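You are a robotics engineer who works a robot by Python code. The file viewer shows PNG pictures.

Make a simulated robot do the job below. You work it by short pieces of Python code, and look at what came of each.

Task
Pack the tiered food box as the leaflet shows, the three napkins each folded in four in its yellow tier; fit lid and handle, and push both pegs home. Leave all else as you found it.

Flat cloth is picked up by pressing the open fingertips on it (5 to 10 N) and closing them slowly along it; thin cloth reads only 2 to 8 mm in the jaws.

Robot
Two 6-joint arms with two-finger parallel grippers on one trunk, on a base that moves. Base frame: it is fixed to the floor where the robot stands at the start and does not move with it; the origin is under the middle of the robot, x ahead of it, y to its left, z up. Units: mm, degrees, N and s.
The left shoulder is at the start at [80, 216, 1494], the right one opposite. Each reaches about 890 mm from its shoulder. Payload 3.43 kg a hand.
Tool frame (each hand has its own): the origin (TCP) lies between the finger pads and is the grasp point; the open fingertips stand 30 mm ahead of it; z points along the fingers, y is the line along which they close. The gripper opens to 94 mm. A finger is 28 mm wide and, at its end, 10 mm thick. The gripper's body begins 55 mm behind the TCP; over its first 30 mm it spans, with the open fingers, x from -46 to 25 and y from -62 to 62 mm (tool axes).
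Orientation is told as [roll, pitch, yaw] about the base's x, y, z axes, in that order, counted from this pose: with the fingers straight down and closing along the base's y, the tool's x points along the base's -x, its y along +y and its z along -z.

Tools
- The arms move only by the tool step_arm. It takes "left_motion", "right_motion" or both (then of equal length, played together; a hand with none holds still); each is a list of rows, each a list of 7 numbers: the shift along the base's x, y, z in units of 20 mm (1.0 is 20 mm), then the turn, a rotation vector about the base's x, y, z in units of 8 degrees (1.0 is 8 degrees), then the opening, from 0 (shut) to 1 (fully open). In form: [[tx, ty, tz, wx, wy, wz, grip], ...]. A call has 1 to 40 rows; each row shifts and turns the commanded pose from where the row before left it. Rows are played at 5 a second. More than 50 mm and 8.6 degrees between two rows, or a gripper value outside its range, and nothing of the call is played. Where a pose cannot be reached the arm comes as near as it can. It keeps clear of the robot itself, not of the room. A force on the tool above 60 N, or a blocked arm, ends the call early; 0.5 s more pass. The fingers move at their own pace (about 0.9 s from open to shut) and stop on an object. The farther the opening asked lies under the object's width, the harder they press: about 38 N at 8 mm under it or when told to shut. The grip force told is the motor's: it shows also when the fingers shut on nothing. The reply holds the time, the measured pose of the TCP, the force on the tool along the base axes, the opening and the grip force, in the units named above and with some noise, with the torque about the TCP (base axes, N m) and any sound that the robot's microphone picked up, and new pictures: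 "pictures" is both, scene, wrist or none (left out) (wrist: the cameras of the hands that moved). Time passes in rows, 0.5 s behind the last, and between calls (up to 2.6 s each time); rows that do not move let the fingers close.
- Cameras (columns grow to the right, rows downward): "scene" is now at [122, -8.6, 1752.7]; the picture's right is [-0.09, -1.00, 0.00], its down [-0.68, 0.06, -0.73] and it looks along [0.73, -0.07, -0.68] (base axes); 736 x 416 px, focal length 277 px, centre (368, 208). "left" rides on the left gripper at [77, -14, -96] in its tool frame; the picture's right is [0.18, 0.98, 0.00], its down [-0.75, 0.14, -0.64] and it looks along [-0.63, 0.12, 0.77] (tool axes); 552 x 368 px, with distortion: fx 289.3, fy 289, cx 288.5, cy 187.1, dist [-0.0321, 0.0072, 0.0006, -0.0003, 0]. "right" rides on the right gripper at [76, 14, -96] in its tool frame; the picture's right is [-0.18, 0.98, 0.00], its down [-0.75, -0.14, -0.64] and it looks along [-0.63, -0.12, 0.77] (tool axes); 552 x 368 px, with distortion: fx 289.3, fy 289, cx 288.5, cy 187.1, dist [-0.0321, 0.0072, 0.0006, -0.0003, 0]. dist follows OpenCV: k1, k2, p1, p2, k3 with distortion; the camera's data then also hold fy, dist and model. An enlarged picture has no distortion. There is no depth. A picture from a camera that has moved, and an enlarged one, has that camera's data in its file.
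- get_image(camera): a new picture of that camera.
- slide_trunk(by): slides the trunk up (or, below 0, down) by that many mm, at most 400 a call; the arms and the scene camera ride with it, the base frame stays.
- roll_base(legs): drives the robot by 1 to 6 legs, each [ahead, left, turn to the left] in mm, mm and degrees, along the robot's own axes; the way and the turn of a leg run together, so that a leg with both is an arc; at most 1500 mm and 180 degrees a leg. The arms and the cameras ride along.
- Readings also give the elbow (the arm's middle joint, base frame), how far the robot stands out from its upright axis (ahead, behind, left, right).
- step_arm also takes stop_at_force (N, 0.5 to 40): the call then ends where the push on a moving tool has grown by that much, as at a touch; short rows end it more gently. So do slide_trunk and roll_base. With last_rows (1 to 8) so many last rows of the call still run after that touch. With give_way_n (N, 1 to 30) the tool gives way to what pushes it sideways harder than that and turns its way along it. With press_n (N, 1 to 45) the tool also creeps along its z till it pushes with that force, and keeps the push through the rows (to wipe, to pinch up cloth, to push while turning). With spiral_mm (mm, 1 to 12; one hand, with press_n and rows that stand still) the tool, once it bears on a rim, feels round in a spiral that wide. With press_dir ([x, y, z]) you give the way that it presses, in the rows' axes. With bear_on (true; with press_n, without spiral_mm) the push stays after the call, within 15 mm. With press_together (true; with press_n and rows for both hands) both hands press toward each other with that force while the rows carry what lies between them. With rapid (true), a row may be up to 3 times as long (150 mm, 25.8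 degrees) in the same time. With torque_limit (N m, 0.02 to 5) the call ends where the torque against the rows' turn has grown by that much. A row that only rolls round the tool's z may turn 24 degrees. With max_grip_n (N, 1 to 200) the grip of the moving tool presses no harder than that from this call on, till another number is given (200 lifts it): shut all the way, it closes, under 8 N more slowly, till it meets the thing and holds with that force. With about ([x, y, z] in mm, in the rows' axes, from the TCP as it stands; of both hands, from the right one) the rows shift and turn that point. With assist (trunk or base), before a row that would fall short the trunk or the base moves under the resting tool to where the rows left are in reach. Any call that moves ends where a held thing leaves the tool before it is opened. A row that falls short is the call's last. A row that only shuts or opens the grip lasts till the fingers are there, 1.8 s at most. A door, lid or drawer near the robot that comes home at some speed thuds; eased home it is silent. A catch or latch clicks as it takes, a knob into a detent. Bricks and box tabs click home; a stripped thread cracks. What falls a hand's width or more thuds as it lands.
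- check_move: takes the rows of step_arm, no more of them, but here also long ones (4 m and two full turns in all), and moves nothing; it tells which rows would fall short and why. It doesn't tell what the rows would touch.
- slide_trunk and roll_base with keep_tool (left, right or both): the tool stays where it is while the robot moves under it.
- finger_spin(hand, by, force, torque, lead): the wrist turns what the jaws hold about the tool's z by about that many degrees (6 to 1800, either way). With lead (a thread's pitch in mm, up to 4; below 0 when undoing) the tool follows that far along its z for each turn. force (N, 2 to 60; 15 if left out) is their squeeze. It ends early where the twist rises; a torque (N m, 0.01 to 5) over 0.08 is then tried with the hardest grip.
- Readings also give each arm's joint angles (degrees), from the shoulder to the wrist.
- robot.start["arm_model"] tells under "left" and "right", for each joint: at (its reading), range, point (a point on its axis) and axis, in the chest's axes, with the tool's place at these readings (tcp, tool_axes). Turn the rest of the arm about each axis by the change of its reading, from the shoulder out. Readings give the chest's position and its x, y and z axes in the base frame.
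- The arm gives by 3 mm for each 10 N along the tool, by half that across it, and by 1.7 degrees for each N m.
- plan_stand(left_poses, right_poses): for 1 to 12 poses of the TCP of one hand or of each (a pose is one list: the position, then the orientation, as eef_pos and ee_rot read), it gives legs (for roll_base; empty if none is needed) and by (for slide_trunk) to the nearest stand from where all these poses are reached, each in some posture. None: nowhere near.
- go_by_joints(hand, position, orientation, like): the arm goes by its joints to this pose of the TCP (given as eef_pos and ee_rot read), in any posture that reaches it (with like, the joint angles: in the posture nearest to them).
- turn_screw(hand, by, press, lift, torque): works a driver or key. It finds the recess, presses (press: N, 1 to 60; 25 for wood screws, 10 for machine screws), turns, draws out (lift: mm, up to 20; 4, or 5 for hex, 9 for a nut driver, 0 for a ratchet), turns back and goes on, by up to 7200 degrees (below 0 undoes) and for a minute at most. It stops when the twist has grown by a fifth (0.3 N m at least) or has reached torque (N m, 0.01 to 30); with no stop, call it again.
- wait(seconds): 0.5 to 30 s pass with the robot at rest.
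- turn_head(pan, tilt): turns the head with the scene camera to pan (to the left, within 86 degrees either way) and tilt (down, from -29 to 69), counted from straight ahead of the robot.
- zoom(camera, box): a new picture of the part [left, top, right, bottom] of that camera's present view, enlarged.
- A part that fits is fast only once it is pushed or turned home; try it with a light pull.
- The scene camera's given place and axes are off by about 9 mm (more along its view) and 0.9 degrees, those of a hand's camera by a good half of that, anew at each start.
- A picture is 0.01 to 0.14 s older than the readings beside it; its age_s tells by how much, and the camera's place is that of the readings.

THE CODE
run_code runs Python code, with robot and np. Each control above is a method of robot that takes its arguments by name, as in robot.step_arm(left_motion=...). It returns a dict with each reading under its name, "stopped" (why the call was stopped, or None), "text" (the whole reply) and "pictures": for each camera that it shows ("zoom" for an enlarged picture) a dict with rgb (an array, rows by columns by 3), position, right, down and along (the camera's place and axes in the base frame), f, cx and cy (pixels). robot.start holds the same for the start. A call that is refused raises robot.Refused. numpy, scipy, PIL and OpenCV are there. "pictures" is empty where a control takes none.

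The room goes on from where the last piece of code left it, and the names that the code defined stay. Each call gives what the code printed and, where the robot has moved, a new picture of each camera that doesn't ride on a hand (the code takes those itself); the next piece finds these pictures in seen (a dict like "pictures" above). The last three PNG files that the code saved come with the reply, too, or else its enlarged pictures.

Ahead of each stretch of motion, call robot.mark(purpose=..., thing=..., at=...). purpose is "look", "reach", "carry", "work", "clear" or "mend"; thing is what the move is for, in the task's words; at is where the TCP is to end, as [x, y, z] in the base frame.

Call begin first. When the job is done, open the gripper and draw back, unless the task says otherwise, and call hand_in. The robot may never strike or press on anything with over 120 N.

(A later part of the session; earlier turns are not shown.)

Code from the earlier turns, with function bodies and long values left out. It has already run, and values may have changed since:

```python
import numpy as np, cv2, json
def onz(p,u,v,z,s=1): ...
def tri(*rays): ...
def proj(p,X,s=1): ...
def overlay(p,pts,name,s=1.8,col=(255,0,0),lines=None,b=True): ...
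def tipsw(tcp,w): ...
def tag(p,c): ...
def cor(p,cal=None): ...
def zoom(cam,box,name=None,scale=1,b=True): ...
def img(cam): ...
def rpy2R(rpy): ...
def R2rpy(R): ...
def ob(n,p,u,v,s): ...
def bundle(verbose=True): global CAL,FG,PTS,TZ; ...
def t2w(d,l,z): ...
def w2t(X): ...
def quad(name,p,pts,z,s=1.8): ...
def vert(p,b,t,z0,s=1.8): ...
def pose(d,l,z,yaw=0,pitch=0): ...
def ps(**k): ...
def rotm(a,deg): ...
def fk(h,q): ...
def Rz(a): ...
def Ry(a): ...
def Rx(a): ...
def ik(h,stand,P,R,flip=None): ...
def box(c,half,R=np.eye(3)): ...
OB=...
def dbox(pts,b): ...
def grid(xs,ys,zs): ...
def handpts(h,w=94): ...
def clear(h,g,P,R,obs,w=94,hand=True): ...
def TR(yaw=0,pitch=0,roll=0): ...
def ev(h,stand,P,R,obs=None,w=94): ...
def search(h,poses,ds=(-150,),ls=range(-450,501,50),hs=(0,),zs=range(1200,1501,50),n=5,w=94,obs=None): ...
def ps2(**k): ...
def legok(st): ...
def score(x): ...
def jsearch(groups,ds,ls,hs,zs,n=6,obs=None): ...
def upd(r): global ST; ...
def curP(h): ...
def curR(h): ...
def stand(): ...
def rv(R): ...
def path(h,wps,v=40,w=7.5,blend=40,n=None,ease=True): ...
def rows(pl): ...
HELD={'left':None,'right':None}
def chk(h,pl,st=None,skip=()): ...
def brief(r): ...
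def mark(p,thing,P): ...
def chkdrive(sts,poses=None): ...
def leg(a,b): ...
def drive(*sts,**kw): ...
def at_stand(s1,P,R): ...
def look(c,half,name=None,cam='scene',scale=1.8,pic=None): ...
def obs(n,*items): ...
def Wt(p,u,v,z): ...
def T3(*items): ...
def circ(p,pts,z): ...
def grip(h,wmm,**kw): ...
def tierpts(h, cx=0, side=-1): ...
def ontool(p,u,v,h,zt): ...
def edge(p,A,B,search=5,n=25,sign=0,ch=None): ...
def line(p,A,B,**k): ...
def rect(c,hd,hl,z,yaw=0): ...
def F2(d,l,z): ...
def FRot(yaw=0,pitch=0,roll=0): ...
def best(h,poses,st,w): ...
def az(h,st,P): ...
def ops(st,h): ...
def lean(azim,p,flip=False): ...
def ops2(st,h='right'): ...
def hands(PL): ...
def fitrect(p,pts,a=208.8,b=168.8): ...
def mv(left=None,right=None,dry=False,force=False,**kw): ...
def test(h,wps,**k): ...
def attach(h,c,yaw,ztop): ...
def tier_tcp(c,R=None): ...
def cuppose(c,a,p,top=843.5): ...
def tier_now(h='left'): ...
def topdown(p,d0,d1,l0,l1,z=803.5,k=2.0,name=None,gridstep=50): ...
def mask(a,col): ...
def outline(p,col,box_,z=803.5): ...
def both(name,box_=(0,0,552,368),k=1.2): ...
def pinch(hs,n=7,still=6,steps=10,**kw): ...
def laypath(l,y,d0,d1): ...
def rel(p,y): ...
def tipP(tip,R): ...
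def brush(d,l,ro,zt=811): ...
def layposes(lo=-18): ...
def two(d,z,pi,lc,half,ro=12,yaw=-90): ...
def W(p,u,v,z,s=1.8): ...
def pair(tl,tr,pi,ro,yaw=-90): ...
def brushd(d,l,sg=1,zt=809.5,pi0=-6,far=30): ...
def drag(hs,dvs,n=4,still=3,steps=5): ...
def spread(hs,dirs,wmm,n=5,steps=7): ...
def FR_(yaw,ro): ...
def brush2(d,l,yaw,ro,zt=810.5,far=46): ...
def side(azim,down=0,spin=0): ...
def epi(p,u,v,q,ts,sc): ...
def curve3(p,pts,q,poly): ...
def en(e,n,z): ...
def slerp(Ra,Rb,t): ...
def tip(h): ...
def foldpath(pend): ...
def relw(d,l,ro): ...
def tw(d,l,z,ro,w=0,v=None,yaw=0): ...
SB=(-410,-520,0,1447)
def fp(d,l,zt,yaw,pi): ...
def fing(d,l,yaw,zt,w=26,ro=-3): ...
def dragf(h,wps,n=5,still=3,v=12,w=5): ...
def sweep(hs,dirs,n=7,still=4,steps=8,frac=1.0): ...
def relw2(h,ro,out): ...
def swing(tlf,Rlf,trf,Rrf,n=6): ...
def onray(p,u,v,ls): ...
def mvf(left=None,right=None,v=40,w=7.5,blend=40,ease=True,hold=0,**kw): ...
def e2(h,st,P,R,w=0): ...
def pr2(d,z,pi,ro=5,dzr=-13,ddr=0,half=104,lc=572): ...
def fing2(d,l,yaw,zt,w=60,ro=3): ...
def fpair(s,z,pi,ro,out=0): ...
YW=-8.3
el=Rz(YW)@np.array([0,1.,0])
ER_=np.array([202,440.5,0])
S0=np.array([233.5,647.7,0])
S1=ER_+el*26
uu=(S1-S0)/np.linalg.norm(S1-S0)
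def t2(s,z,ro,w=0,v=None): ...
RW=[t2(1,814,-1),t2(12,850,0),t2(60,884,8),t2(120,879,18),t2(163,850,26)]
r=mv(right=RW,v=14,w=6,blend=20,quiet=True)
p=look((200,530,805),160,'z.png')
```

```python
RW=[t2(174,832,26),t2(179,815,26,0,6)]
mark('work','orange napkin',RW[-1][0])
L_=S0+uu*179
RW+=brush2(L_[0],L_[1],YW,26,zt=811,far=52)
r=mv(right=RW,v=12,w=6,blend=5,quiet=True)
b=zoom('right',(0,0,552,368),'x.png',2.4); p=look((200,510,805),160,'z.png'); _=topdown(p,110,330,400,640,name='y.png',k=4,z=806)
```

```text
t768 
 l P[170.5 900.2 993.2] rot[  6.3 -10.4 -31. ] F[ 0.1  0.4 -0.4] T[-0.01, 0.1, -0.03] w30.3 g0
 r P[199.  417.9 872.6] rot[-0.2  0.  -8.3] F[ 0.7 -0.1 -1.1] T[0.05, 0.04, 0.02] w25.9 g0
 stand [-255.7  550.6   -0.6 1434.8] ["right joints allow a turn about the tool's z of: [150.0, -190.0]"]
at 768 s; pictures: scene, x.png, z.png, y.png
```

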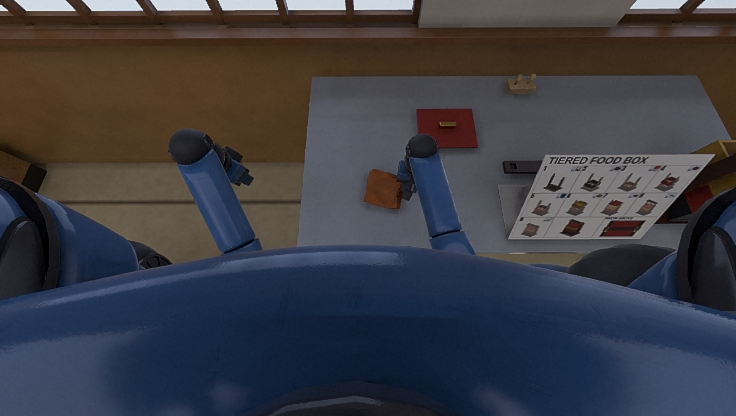

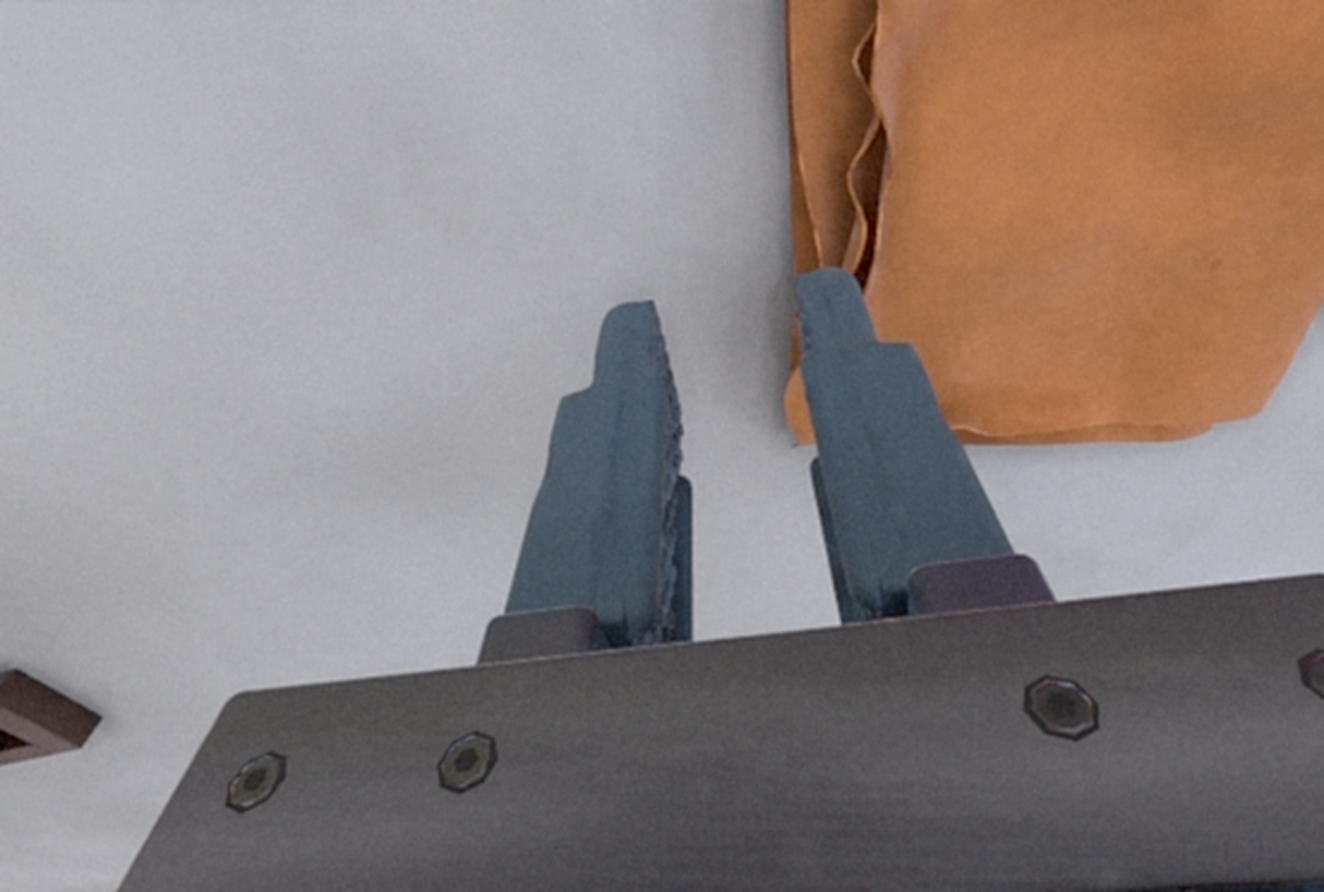

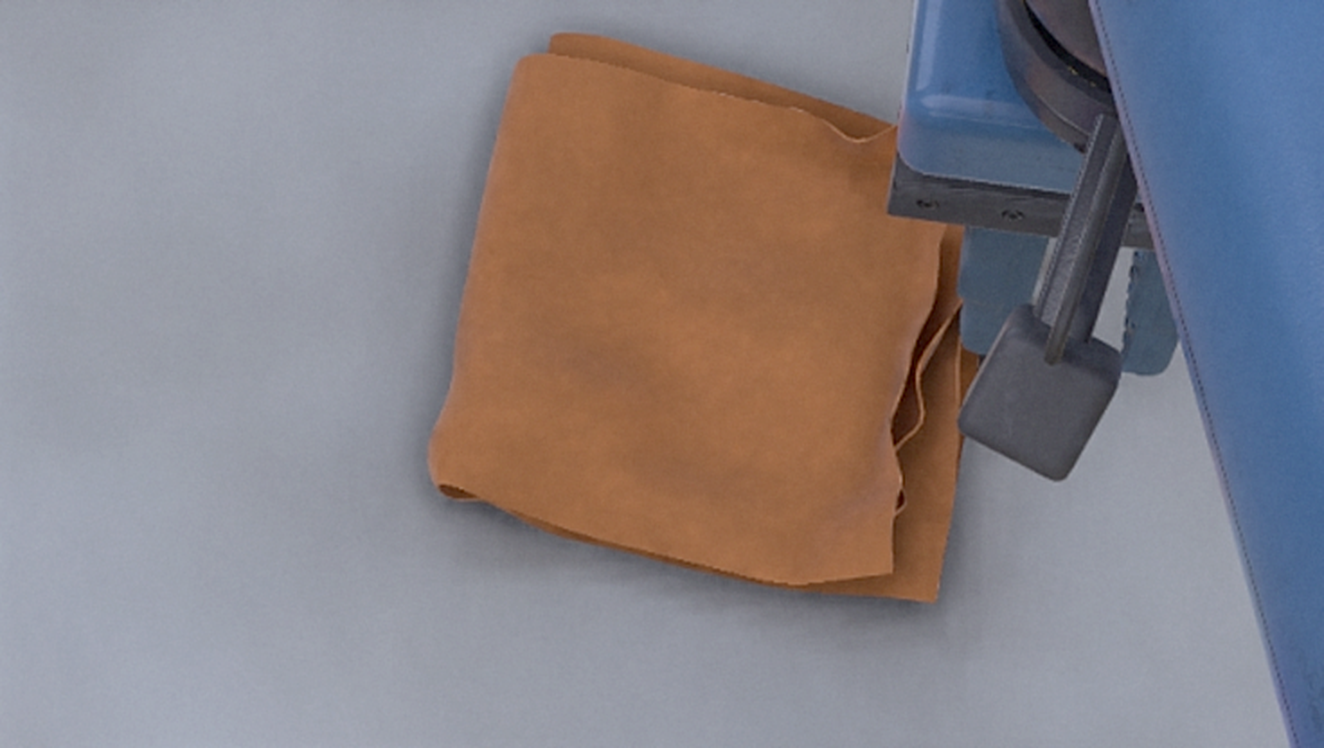

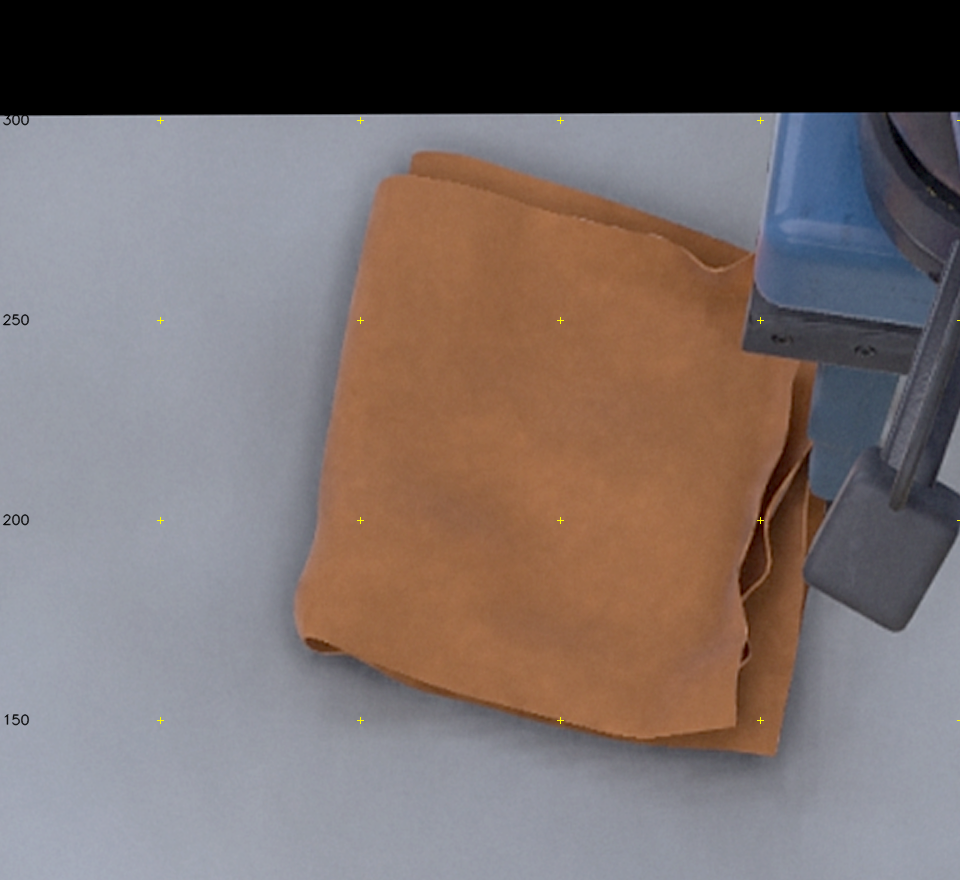

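```python
YW=-10.5; el=Rz(YW)@np.array([0,1.,0]); R=FR_(YW,-2.5); M=np.array([224,556.5,0]); P=M-el*11+[0,0,834.4]
mark('reach','orange napkin',P)
r=mv(right=[(np.array([212,480,885.]),R,40),(P+[0,0,36],R,52)],v=25,quiet=True)
b=zoom('right',(0,0,552,368),'x.png',2.4); _=topdown(b,130,320,410,620,name='y.png',k=4,z=810,gridstep=25)
```

```text
t770 
 l P[170.4 900.1 993.3] rot[  6.3 -10.4 -31. ] F[ 0.2  0.5 -0.5] T[-0.02, 0.11, -0.04] w30.3 g0
 r P[222.6 545.1 870.4] rot[ -2.2   0.2 -10.6] F[-1.7 -1.3  0.7] T[0.1, -0.22, 0.1] w52.9 g0
 stand [-255.8  550.4   -0.6 1434.8] ["right joints allow a turn about the tool's z of: [130.0, -210.0]"]
at 770 s; pictures: scene, x.png, y.png
```

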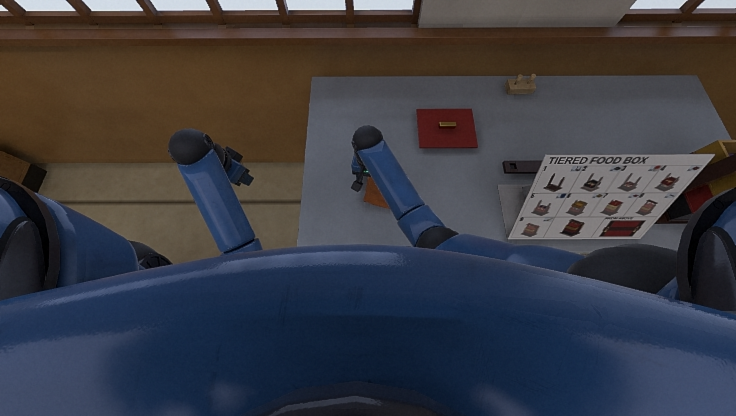

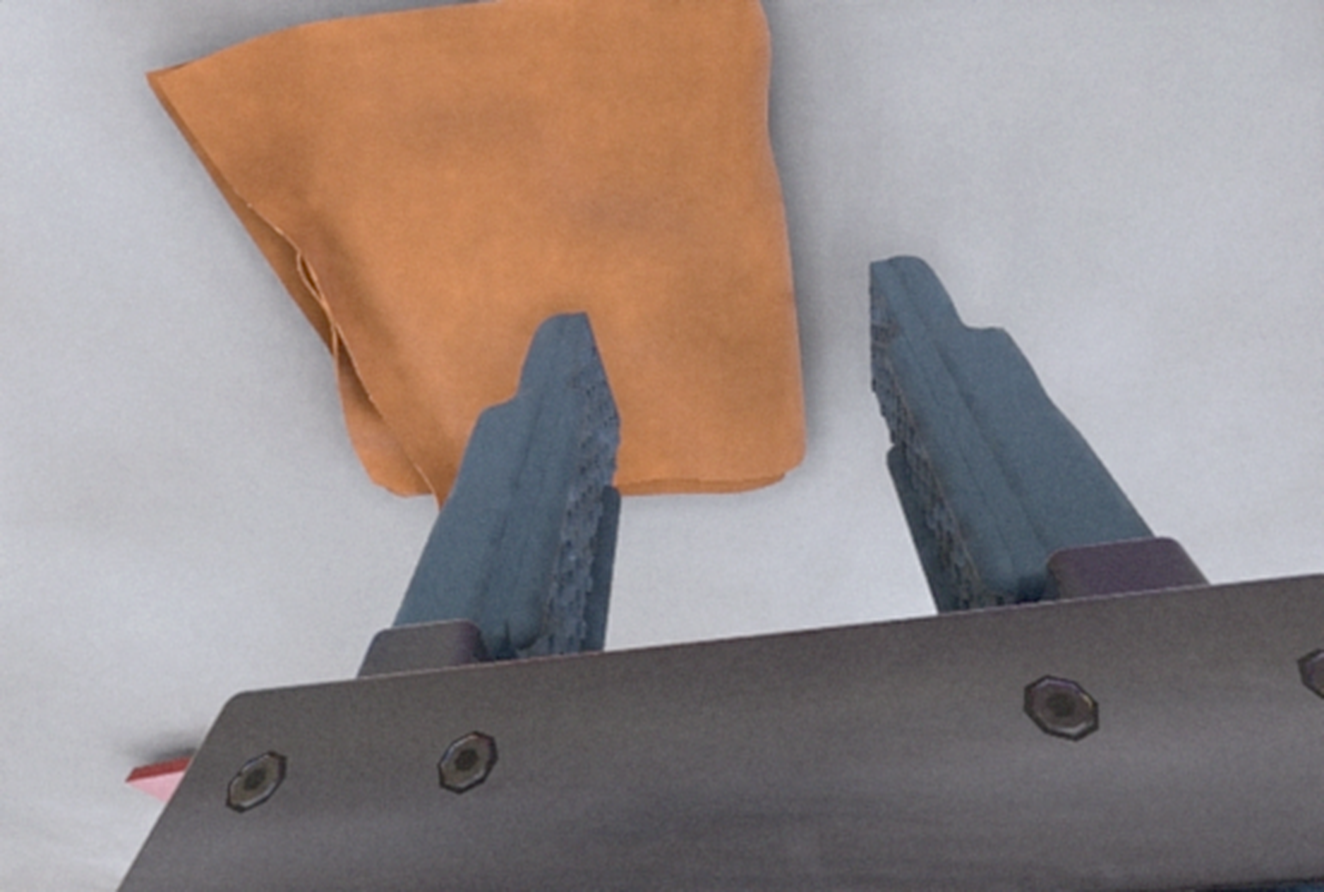

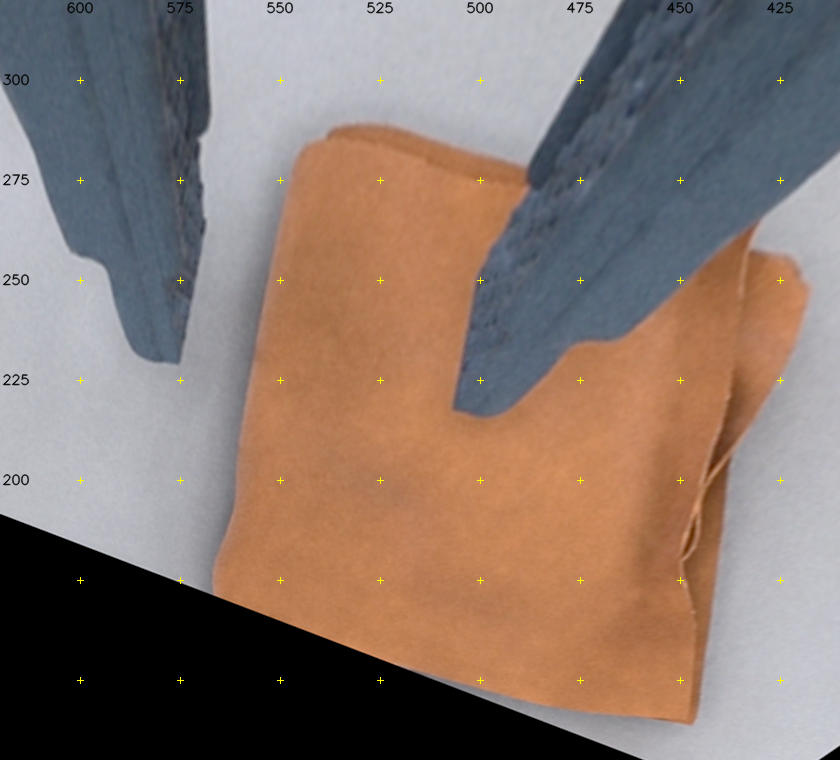

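```python
P=np.array([223,546,834.6])
r=mv(right=[(P+[0,0,10],R,52,12),(P,R,52,4)],v=12,quiet=True)
mark('work','orange napkin',P-el*25)
r=sweep(['right'],[tuple(-el[:2])])
b=zoom('right',(100,0,460,240),'x.png',2.4)
```

```text
t771 
 l P[170.4 900.3 993.2] rot[  6.3 -10.4 -31. ] F[ 0.2  0.5 -0.3] T[-0.01, 0.13, -0.03] w30.3 g0
 r P[223.3 546.9 834.4] rot[ -2.7   0.1 -10.6] F[-0.3  0.1  1.3] T[-0.15, 0.0, 0.07] w52.9 g0
 stand [-255.8  550.7   -0.6 1434.8] ["right joints allow a turn about the tool's z of: [130.0, -210.0]"]
t775 
 l P[169.8 900.5 993.4] rot[  6.3 -10.5 -31. ] F[ 0.2 -0.7 -0.5] T[0.04, 0.18, -0.06] w30.3 g0
 r P[219.3 522.8 831.9] rot[ -2.5  -0.1 -10.7] F[0.8 2.8 7.4] T[-0.17, 0.14, 0.06] w8.1 g20
 stand [-256.5  550.9   -0.6 1434.8] ["right joints allow a turn about the tool's z of: [130.0, -210.0]"]
at 775 s; pictures: scene, x.png
```

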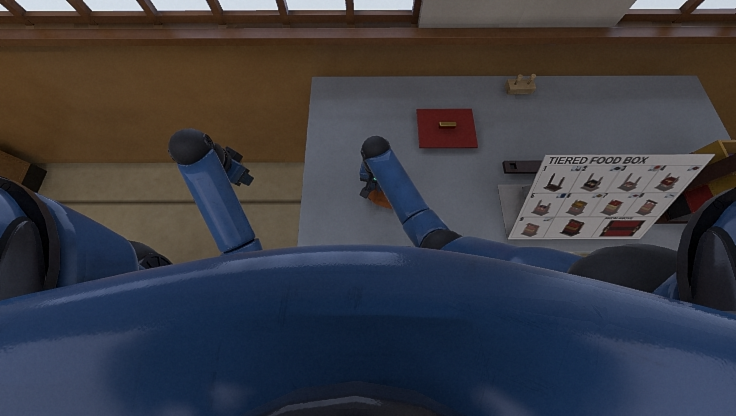

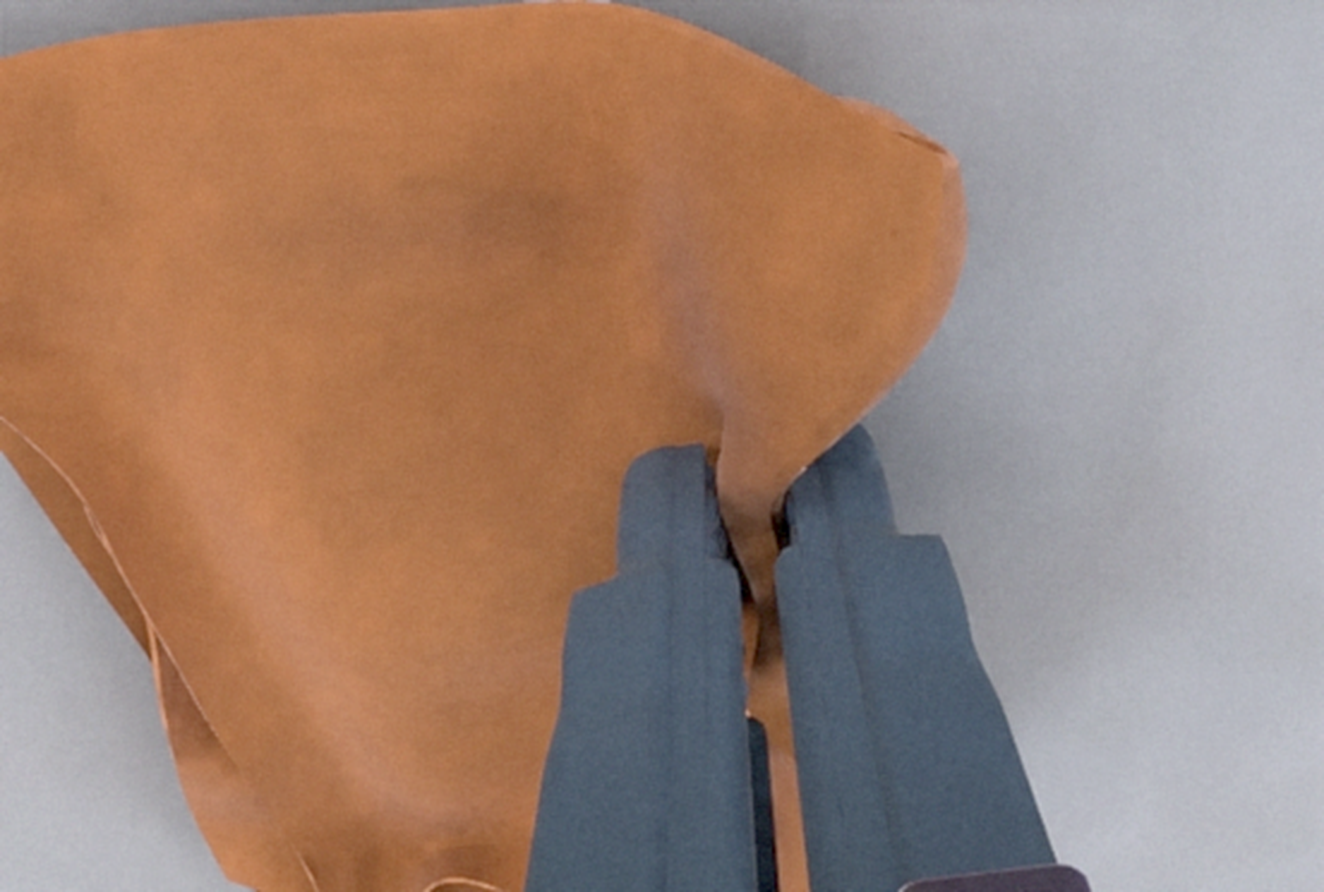

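```python
r=upd(robot.step_arm(right_motion=[[0,0,0.13,0,0,0,0],[0,0,0,0,0,0,12.5/94],[0,0,0,0,0,0,0],[0,0,0,0,0,0,0]],max_grip_n=200)); brief(r)
b=zoom('right',(100,0,460,240),'x.png',2.4)
```

```text
t777 
 l P[170.3 900.2 993.3] rot[  6.3 -10.4 -31. ] F[ 0.7  0.3 -0.1] T[-0.09, 0.23, -0.1] w30.3 g0
 r P[218.6 521.7 832.4] rot[ -2.4  -0.1 -10.7] F[0.3 0.1 1.6] T[-0.01, 0.1, 0.03] w2.6 g38
 stand [-255.9  550.6   -0.6 1434.8] ["right joints allow a turn about the tool's z of: [130.0, -210.0]"]
at 777 s; pictures: scene, x.png
```

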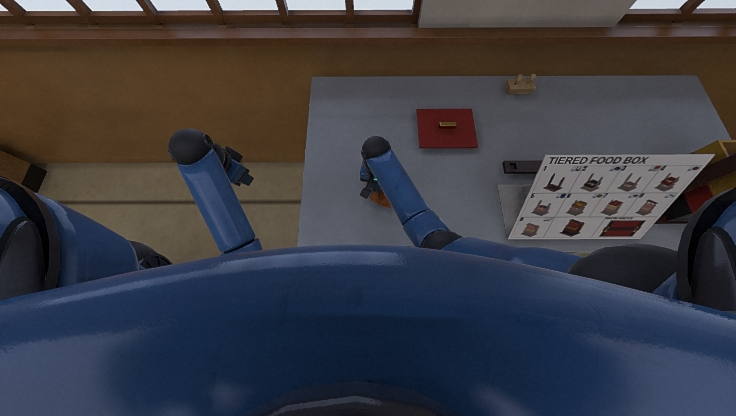

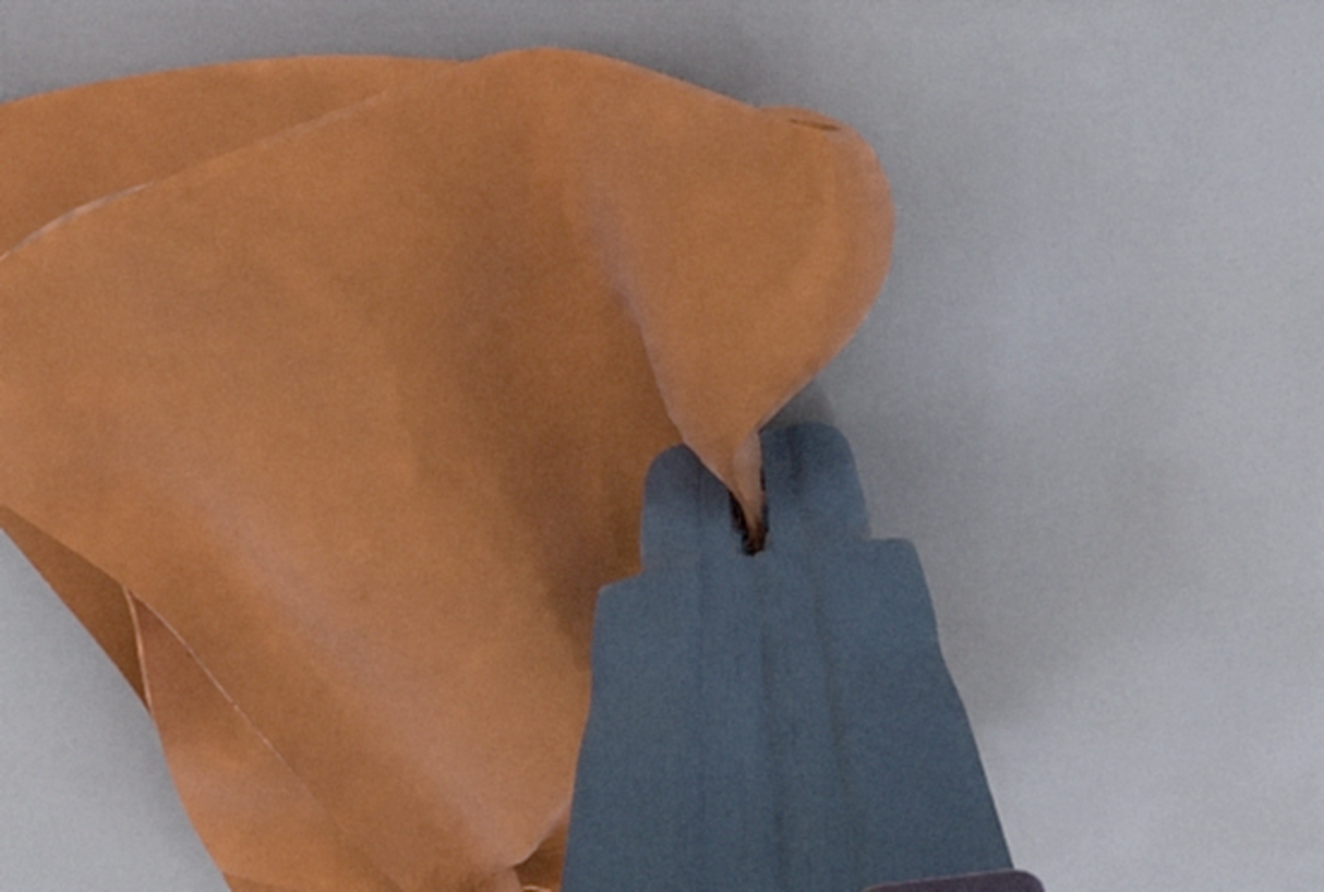

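```python
RW=[(np.array([217,515,850.]),FR_(YW,-2),0,8),(np.array([212,490,890.]),FR_(YW-8,0),0,12),(np.array([200,470,960.]),TR(-40,5,0),0,16)]
mark('carry','orange napkin',RW[-1][0])
r=mv(right=RW,v=14,w=5,blend=20,quiet=True)
b=zoom('right',(0,0,552,368),'x.png',2.4); p=look((200,470,880),160,'z.png'); a=zoom('left',(0,0,552,368),'y.png',2.4)
```

```text
t780 
 l P[170.3 900.2 993.3] rot[  6.3 -10.4 -31. ] F[0.7 0.3 0. ] T[-0.1, 0.25, -0.1] w30.3 g0
 r P[199.6 469.2 959.3] rot[  2.9  -4.1 -39.9] F[ 0.9  0.5 -0.6] T[-0.23, 0.13, -0.09] w2.6 g38
 stand [-255.9  550.5   -0.6 1434.8] ["right joints allow a turn about the tool's z of: [110.0, -230.0]"]
at 781 s; pictures: scene, x.png, z.png, y.png
```

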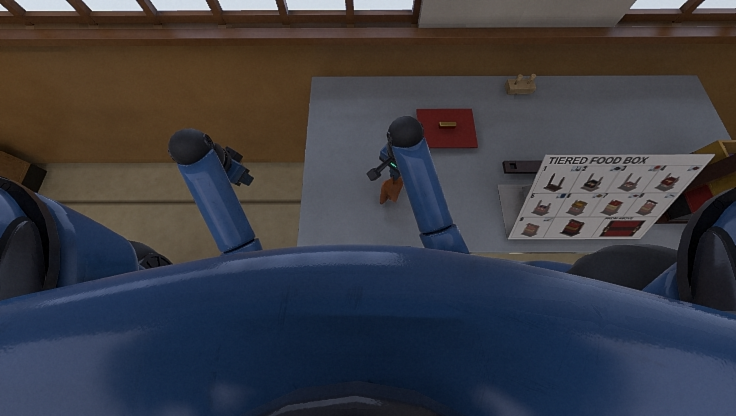

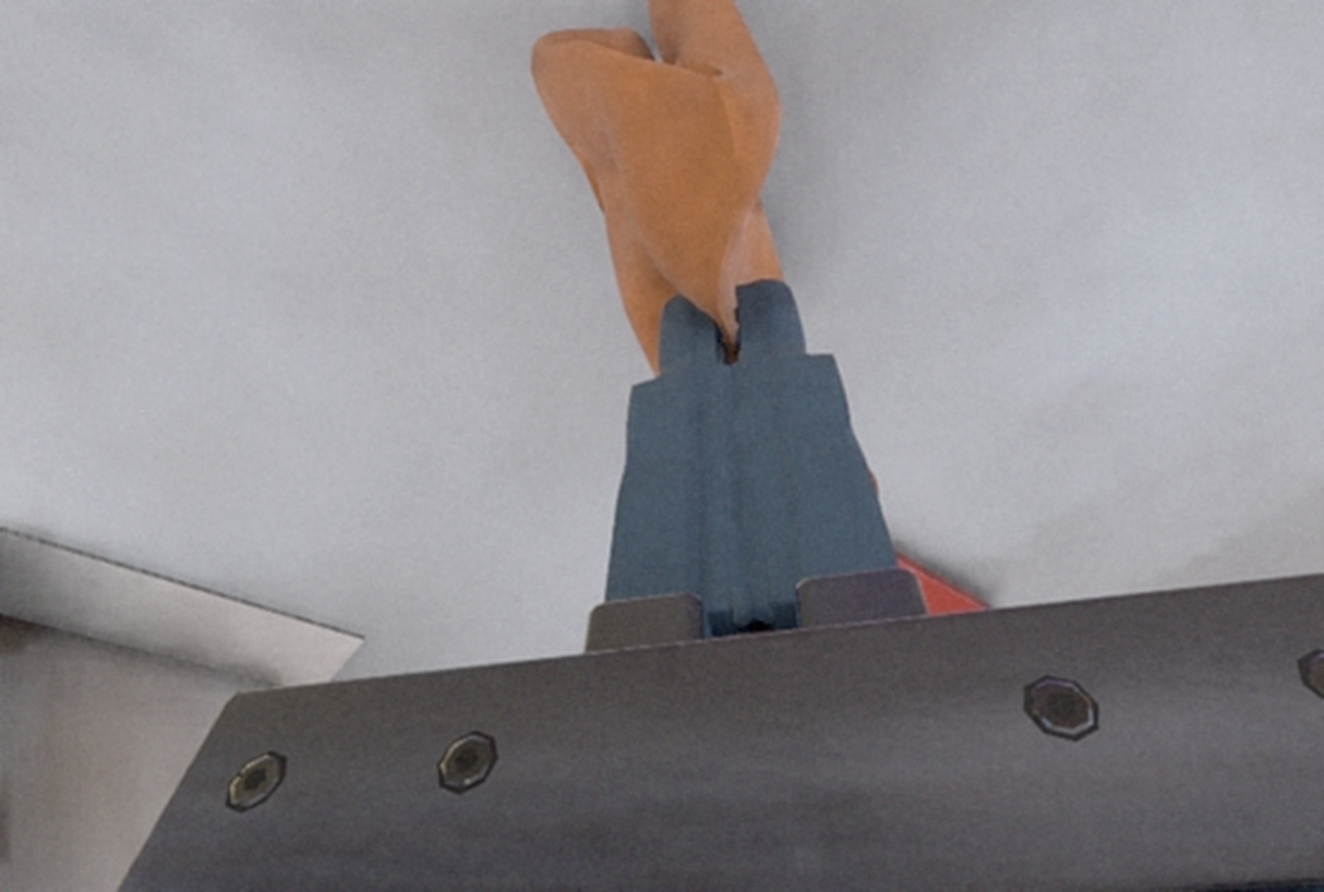

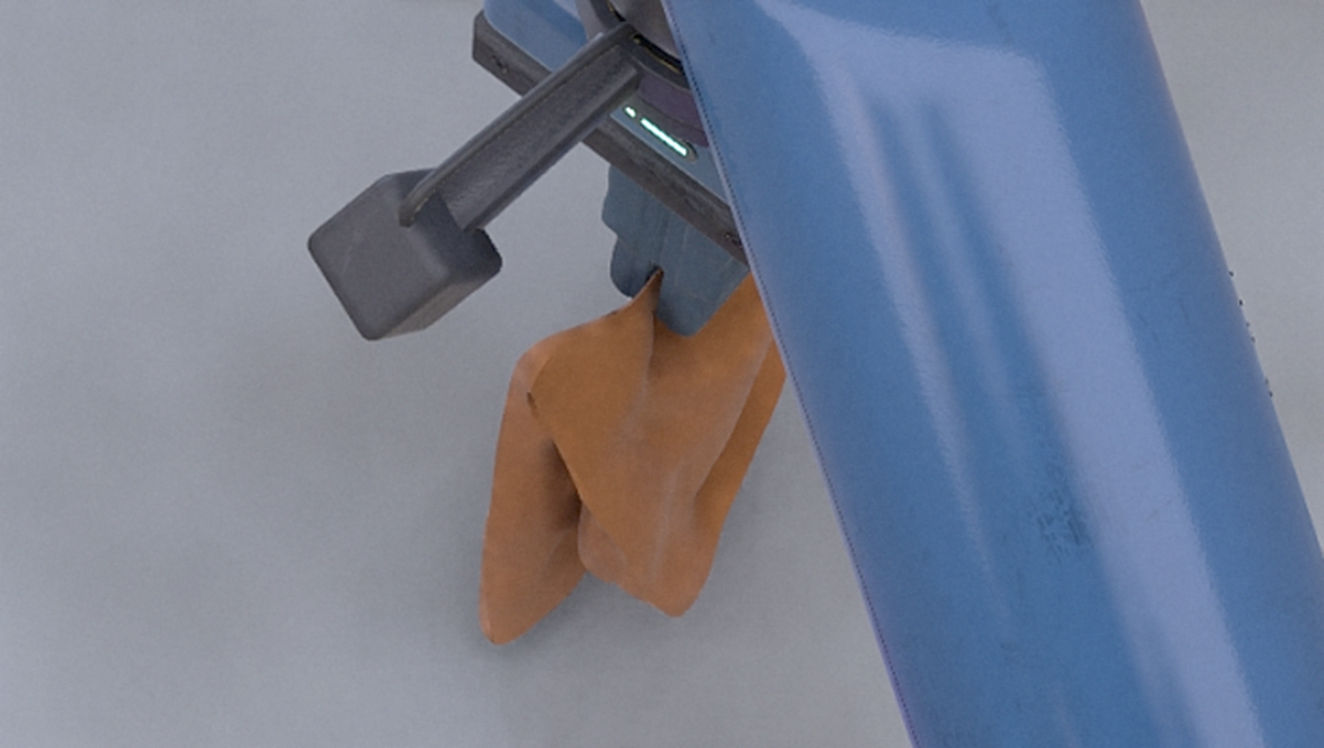

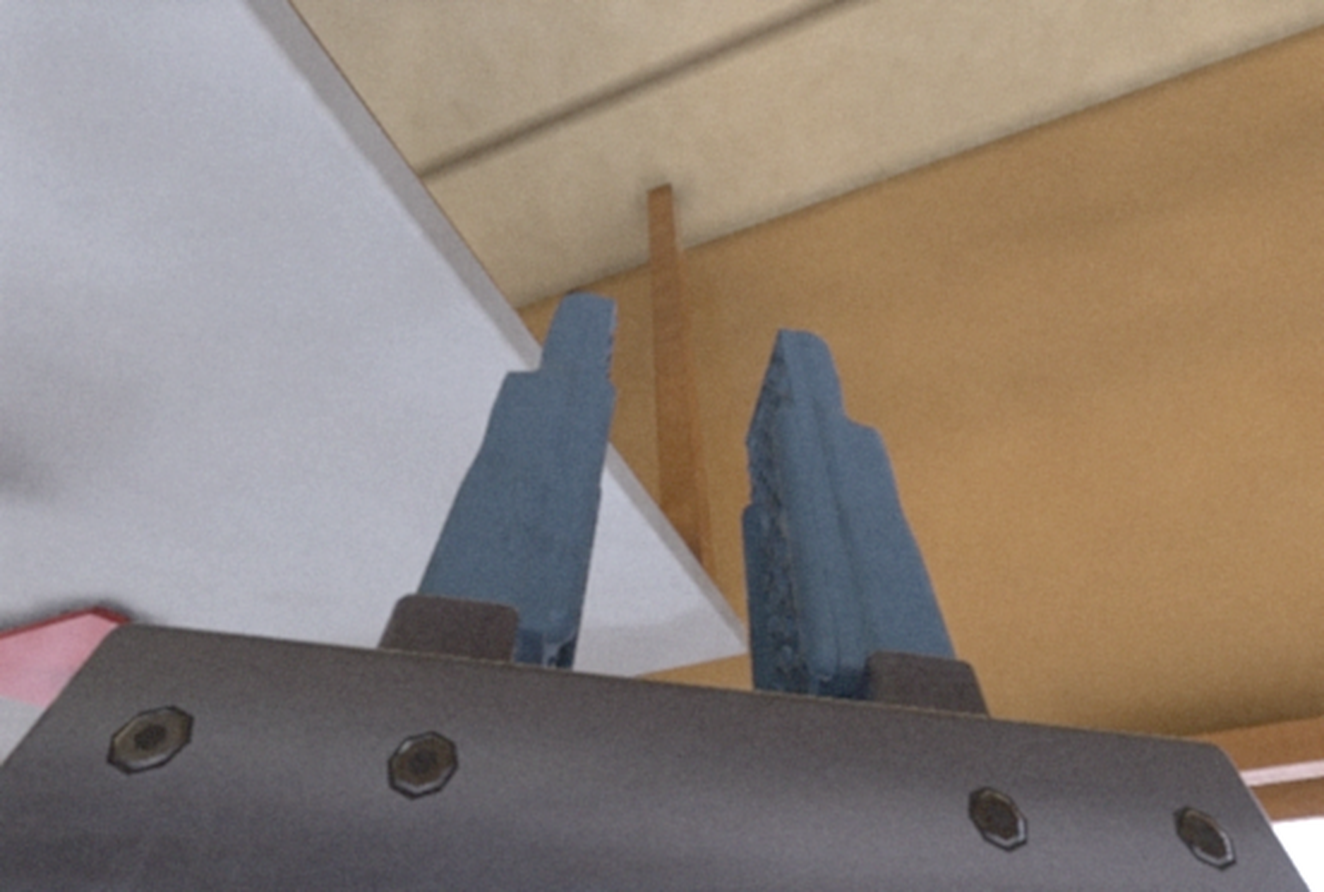

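```python
r=upd(robot.slide_trunk(by=12.2))
Pr,Rr=at_stand(SB,*fp(-170,-150,1050,-90,26)); print(Pr)
Rl=Rz(-0.6)@TR(-90,20,-30); Pl=np.array([160,790,1040.])
print(ev('left',stand(),Pl,Rl,OB,30))
PL=mv(left=[(Pl,Rl,30)],right=[(np.array([185,440,1020.]),TR(-65,15,0),0),(Pr,Rr,0)],v=18,w=6,dry=True); print(hands(PL))
```

```text
[ 157.8  397.2 1077.5]
{'q': [25.0, -6.0, 0.0, 126.0, 37.0, -108.0, -95.0], 'm': 7, 'c': 221, 'k': 'table', 'D': 378}
left rows 12 clear (217, 'table', 5) margin 7 D 409 qend [25.0, -6.0, 0.0, 126.0, 37.0, -108.0, -95.0]
right rows 12 clear (167, 'table', 0) margin 8 D 472 qend [-15.0, -7.0, 0.0, 138.0, -7.0, -105.0, 102.0]
every row is in reach
(255, 6)
at 782 s; pictures: scene
```

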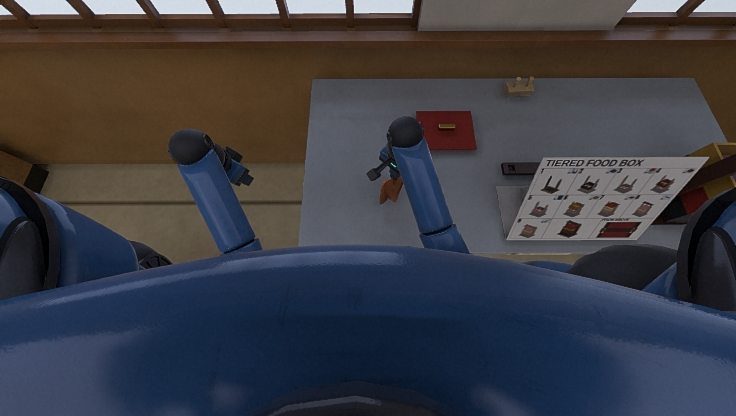

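```python
mark('carry','orange napkin',Pr)
r=mv(left=[(Pl,Rl,30)],right=[(np.array([185,440,1020.]),TR(-65,15,0),0),(Pr,Rr,0)],v=18,w=6,quiet=True,hold=1)
b=zoom('right',(0,0,552,368),'x.png',2.4); p=look((165,400,1000),130,'z.png'); a=zoom('left',(0,0,552,368),'y.png',2.4)
```

```text
t785 
 l P[ 160.4  789.2 1040. ] rot[ 19.7 -30.4 -90.2] F[ 0.   1.  -0.8] T[-0.28, -0.06, -0.21] w30.3 g0
 r P[ 158.3  397.  1077.7] rot[ 26.    0.2 -90.6] F[-1.3  0.2 -2.9] T[-0.22, -0.33, 0.09] w2.6 g38
 stand [-255.7  550.6   -0.6 1447.4] ["left joints allow a turn about the tool's z of: [70.0, -260.0]", "right joints allow a turn about the tool's z of: [70.0, -270.0]"]
at 786 s; pictures: scene, x.png, z.png, y.png
```

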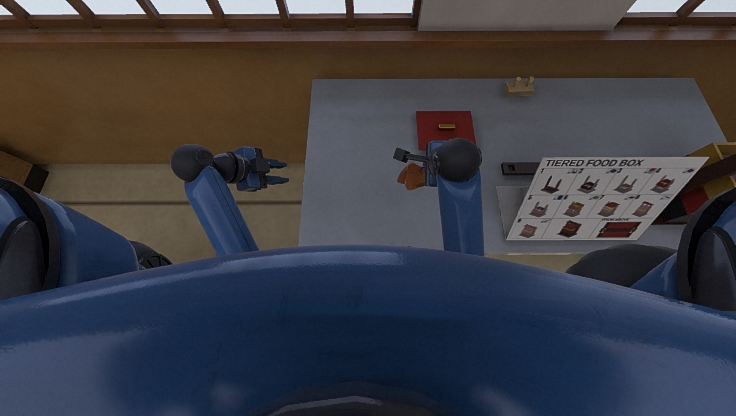

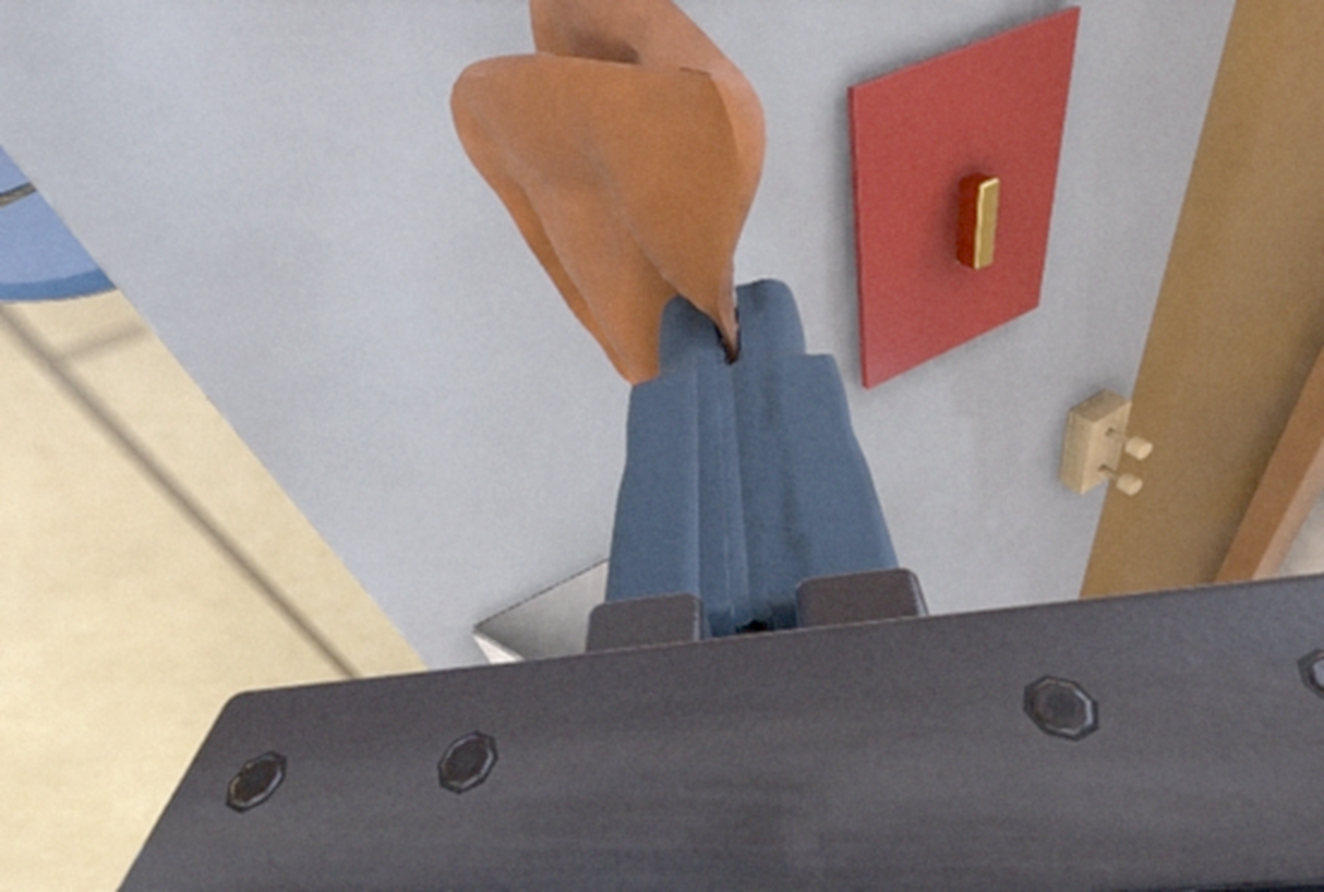

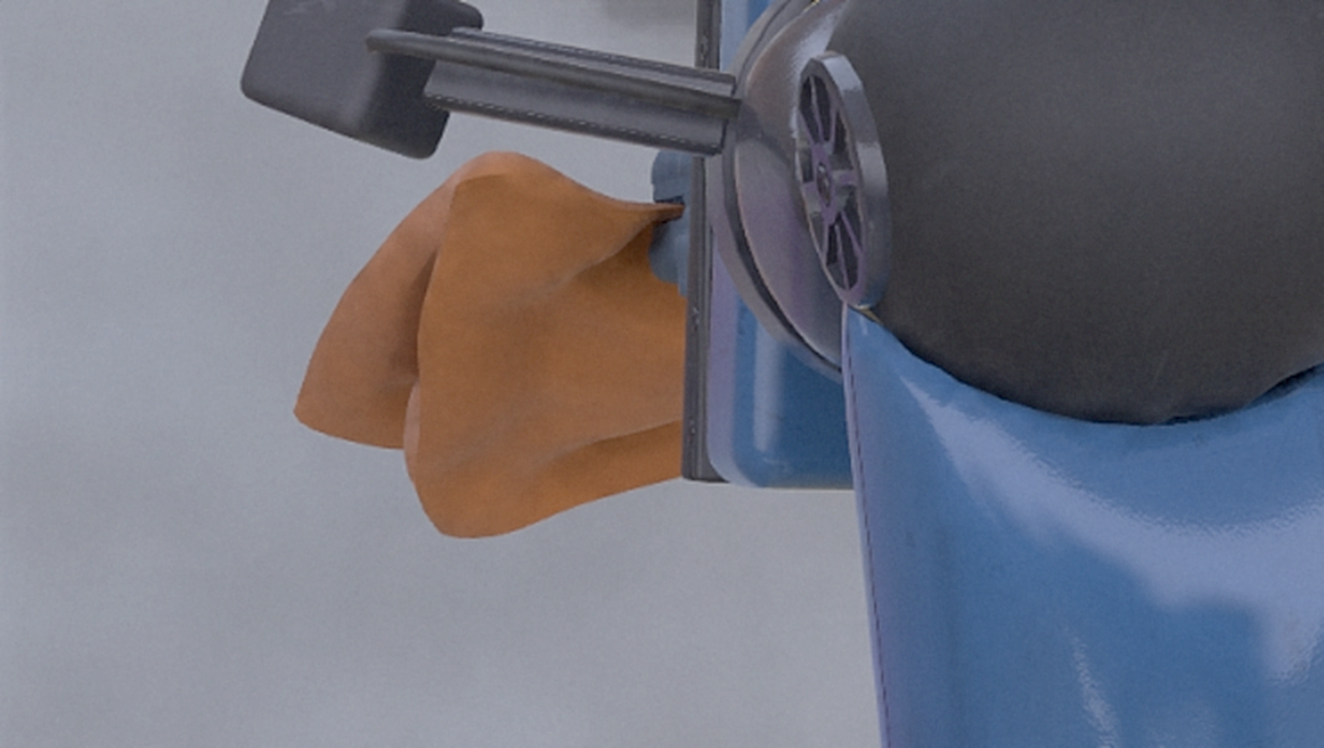

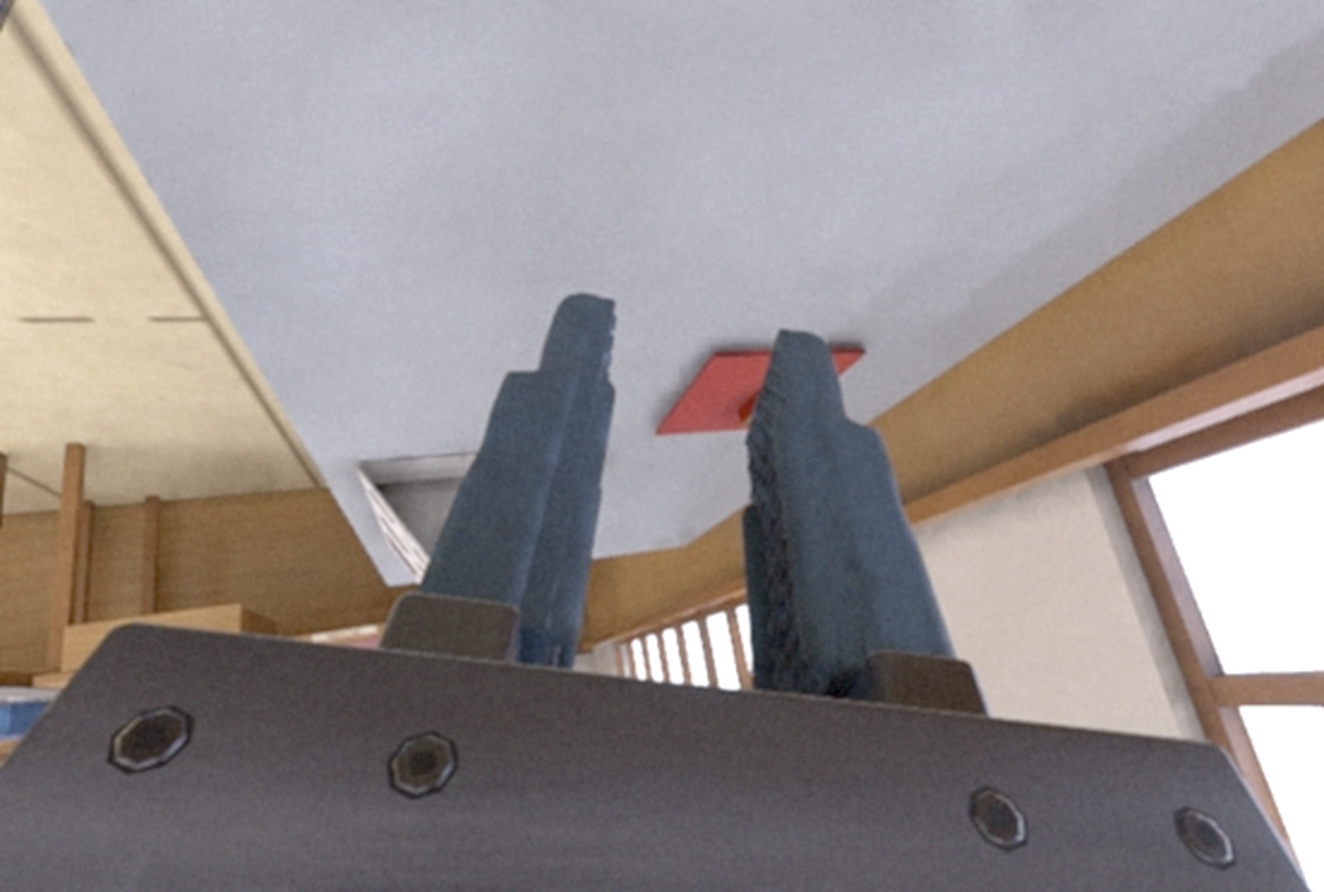

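```python
chkdrive([(-392,400,0),SB[:3]])
print(OB.keys(),HELD)
```

```text
left drive clear (120, 'leaf', 1, np.float64(0.64)) ends [   3.5 -276.9 1040. ] [ 19.7 -30.4 -89.6]
right drive clear (104, 'black', 1, np.float64(0.71)) ends [   5.7 -669.  1077.7] [ 26.    0.2 -90. ]
dict_keys(['leaf', 'leafback', 'postL', 'postR', 'table', 'wall', 'tenL', 'tenR', 'black']) {'left': None, 'right': None}
at 786 s; pictures: none, as the robot has not moved
```

```python
lo=-20
def laypath(lo): return [fp(-130,lo,1095,-90,30),fp(-20,lo,1125,-90,28),fp(150,lo,1125,-90,22),fp(152,lo,1075,-90,24),fp(118,lo,1062,-90,24),fp(70,lo,1048,-90,24),fp(25,lo,1038,-90,24),fp(-12,lo,1026,-90,24),fp(-27,lo,1004,-90,22),fp(-29,lo,996,-90,20)]
OB2={k:v for k,v in OB.items() if k!='black'}
for sl in (-520,-460,-400):
    print(sl,[ (lambda e: None if e is None else (e['m'],e['c'],e['D']))(ev('right',(-410,sl,0,1447),*x,OB2,0)) for x in laypath(lo)])
```

```text
-520 [(5, 140, 366), (6, 86, 450), (23, 100, 622), (31, 76, 628), (27, 52, 601), (23, 44, 562), (19, 43, 527), (18, 44, 500), (19, 44, 502), (18, 44, 509)]
-460 [(5, 140, 338), (5, 86, 427), (20, 100, 606), (28, 76, 612), (25, 52, 584), (21, 44, 544), (18, 43, 507), (17, 44, 480), (18, 44, 482), (17, 44, 489)]
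-400 [(6, 140, 318), (4, 86, 412), (19, 100, 595), (27, 76, 601), (24, 52, 572), (20, 44, 532), (18, 43, 494), (17, 44, 466), (18, 44, 468), (17, 44, 476)]
at 786 s; pictures: none, as the robot has not moved
```

```python
SB2=(-410,-430,0,1447)
mark('carry','orange napkin',F2(-180,-60,1077))
r=drive((-392,400,0),SB2[:3])
p=look(F2(0,0,1000),190,'z.png'); b=zoom('right',(0,0,552,368),'x.png',2.4); a=zoom('left',(0,0,552,368),'y.png',2.4)
```

```text
t792 
 l P[   5.9 -183.5 1040.2] rot[ 20.  -30.1 -89.7] F[ 0.4 -1.  -2.2] T[-0.26, -0.02, -0.37] w30.3 g0
 r P[   7.6 -575.9 1077.7] rot[ 26.    0.1 -90. ] F[ 0.8 -1.1  0.2] T[-0.04, 0.18, 0.2] w2.6 g38
 stand [-407.8 -426.1   -0.1 1447.4]
at 792 s; pictures: scene, z.png, x.png, y.png
```

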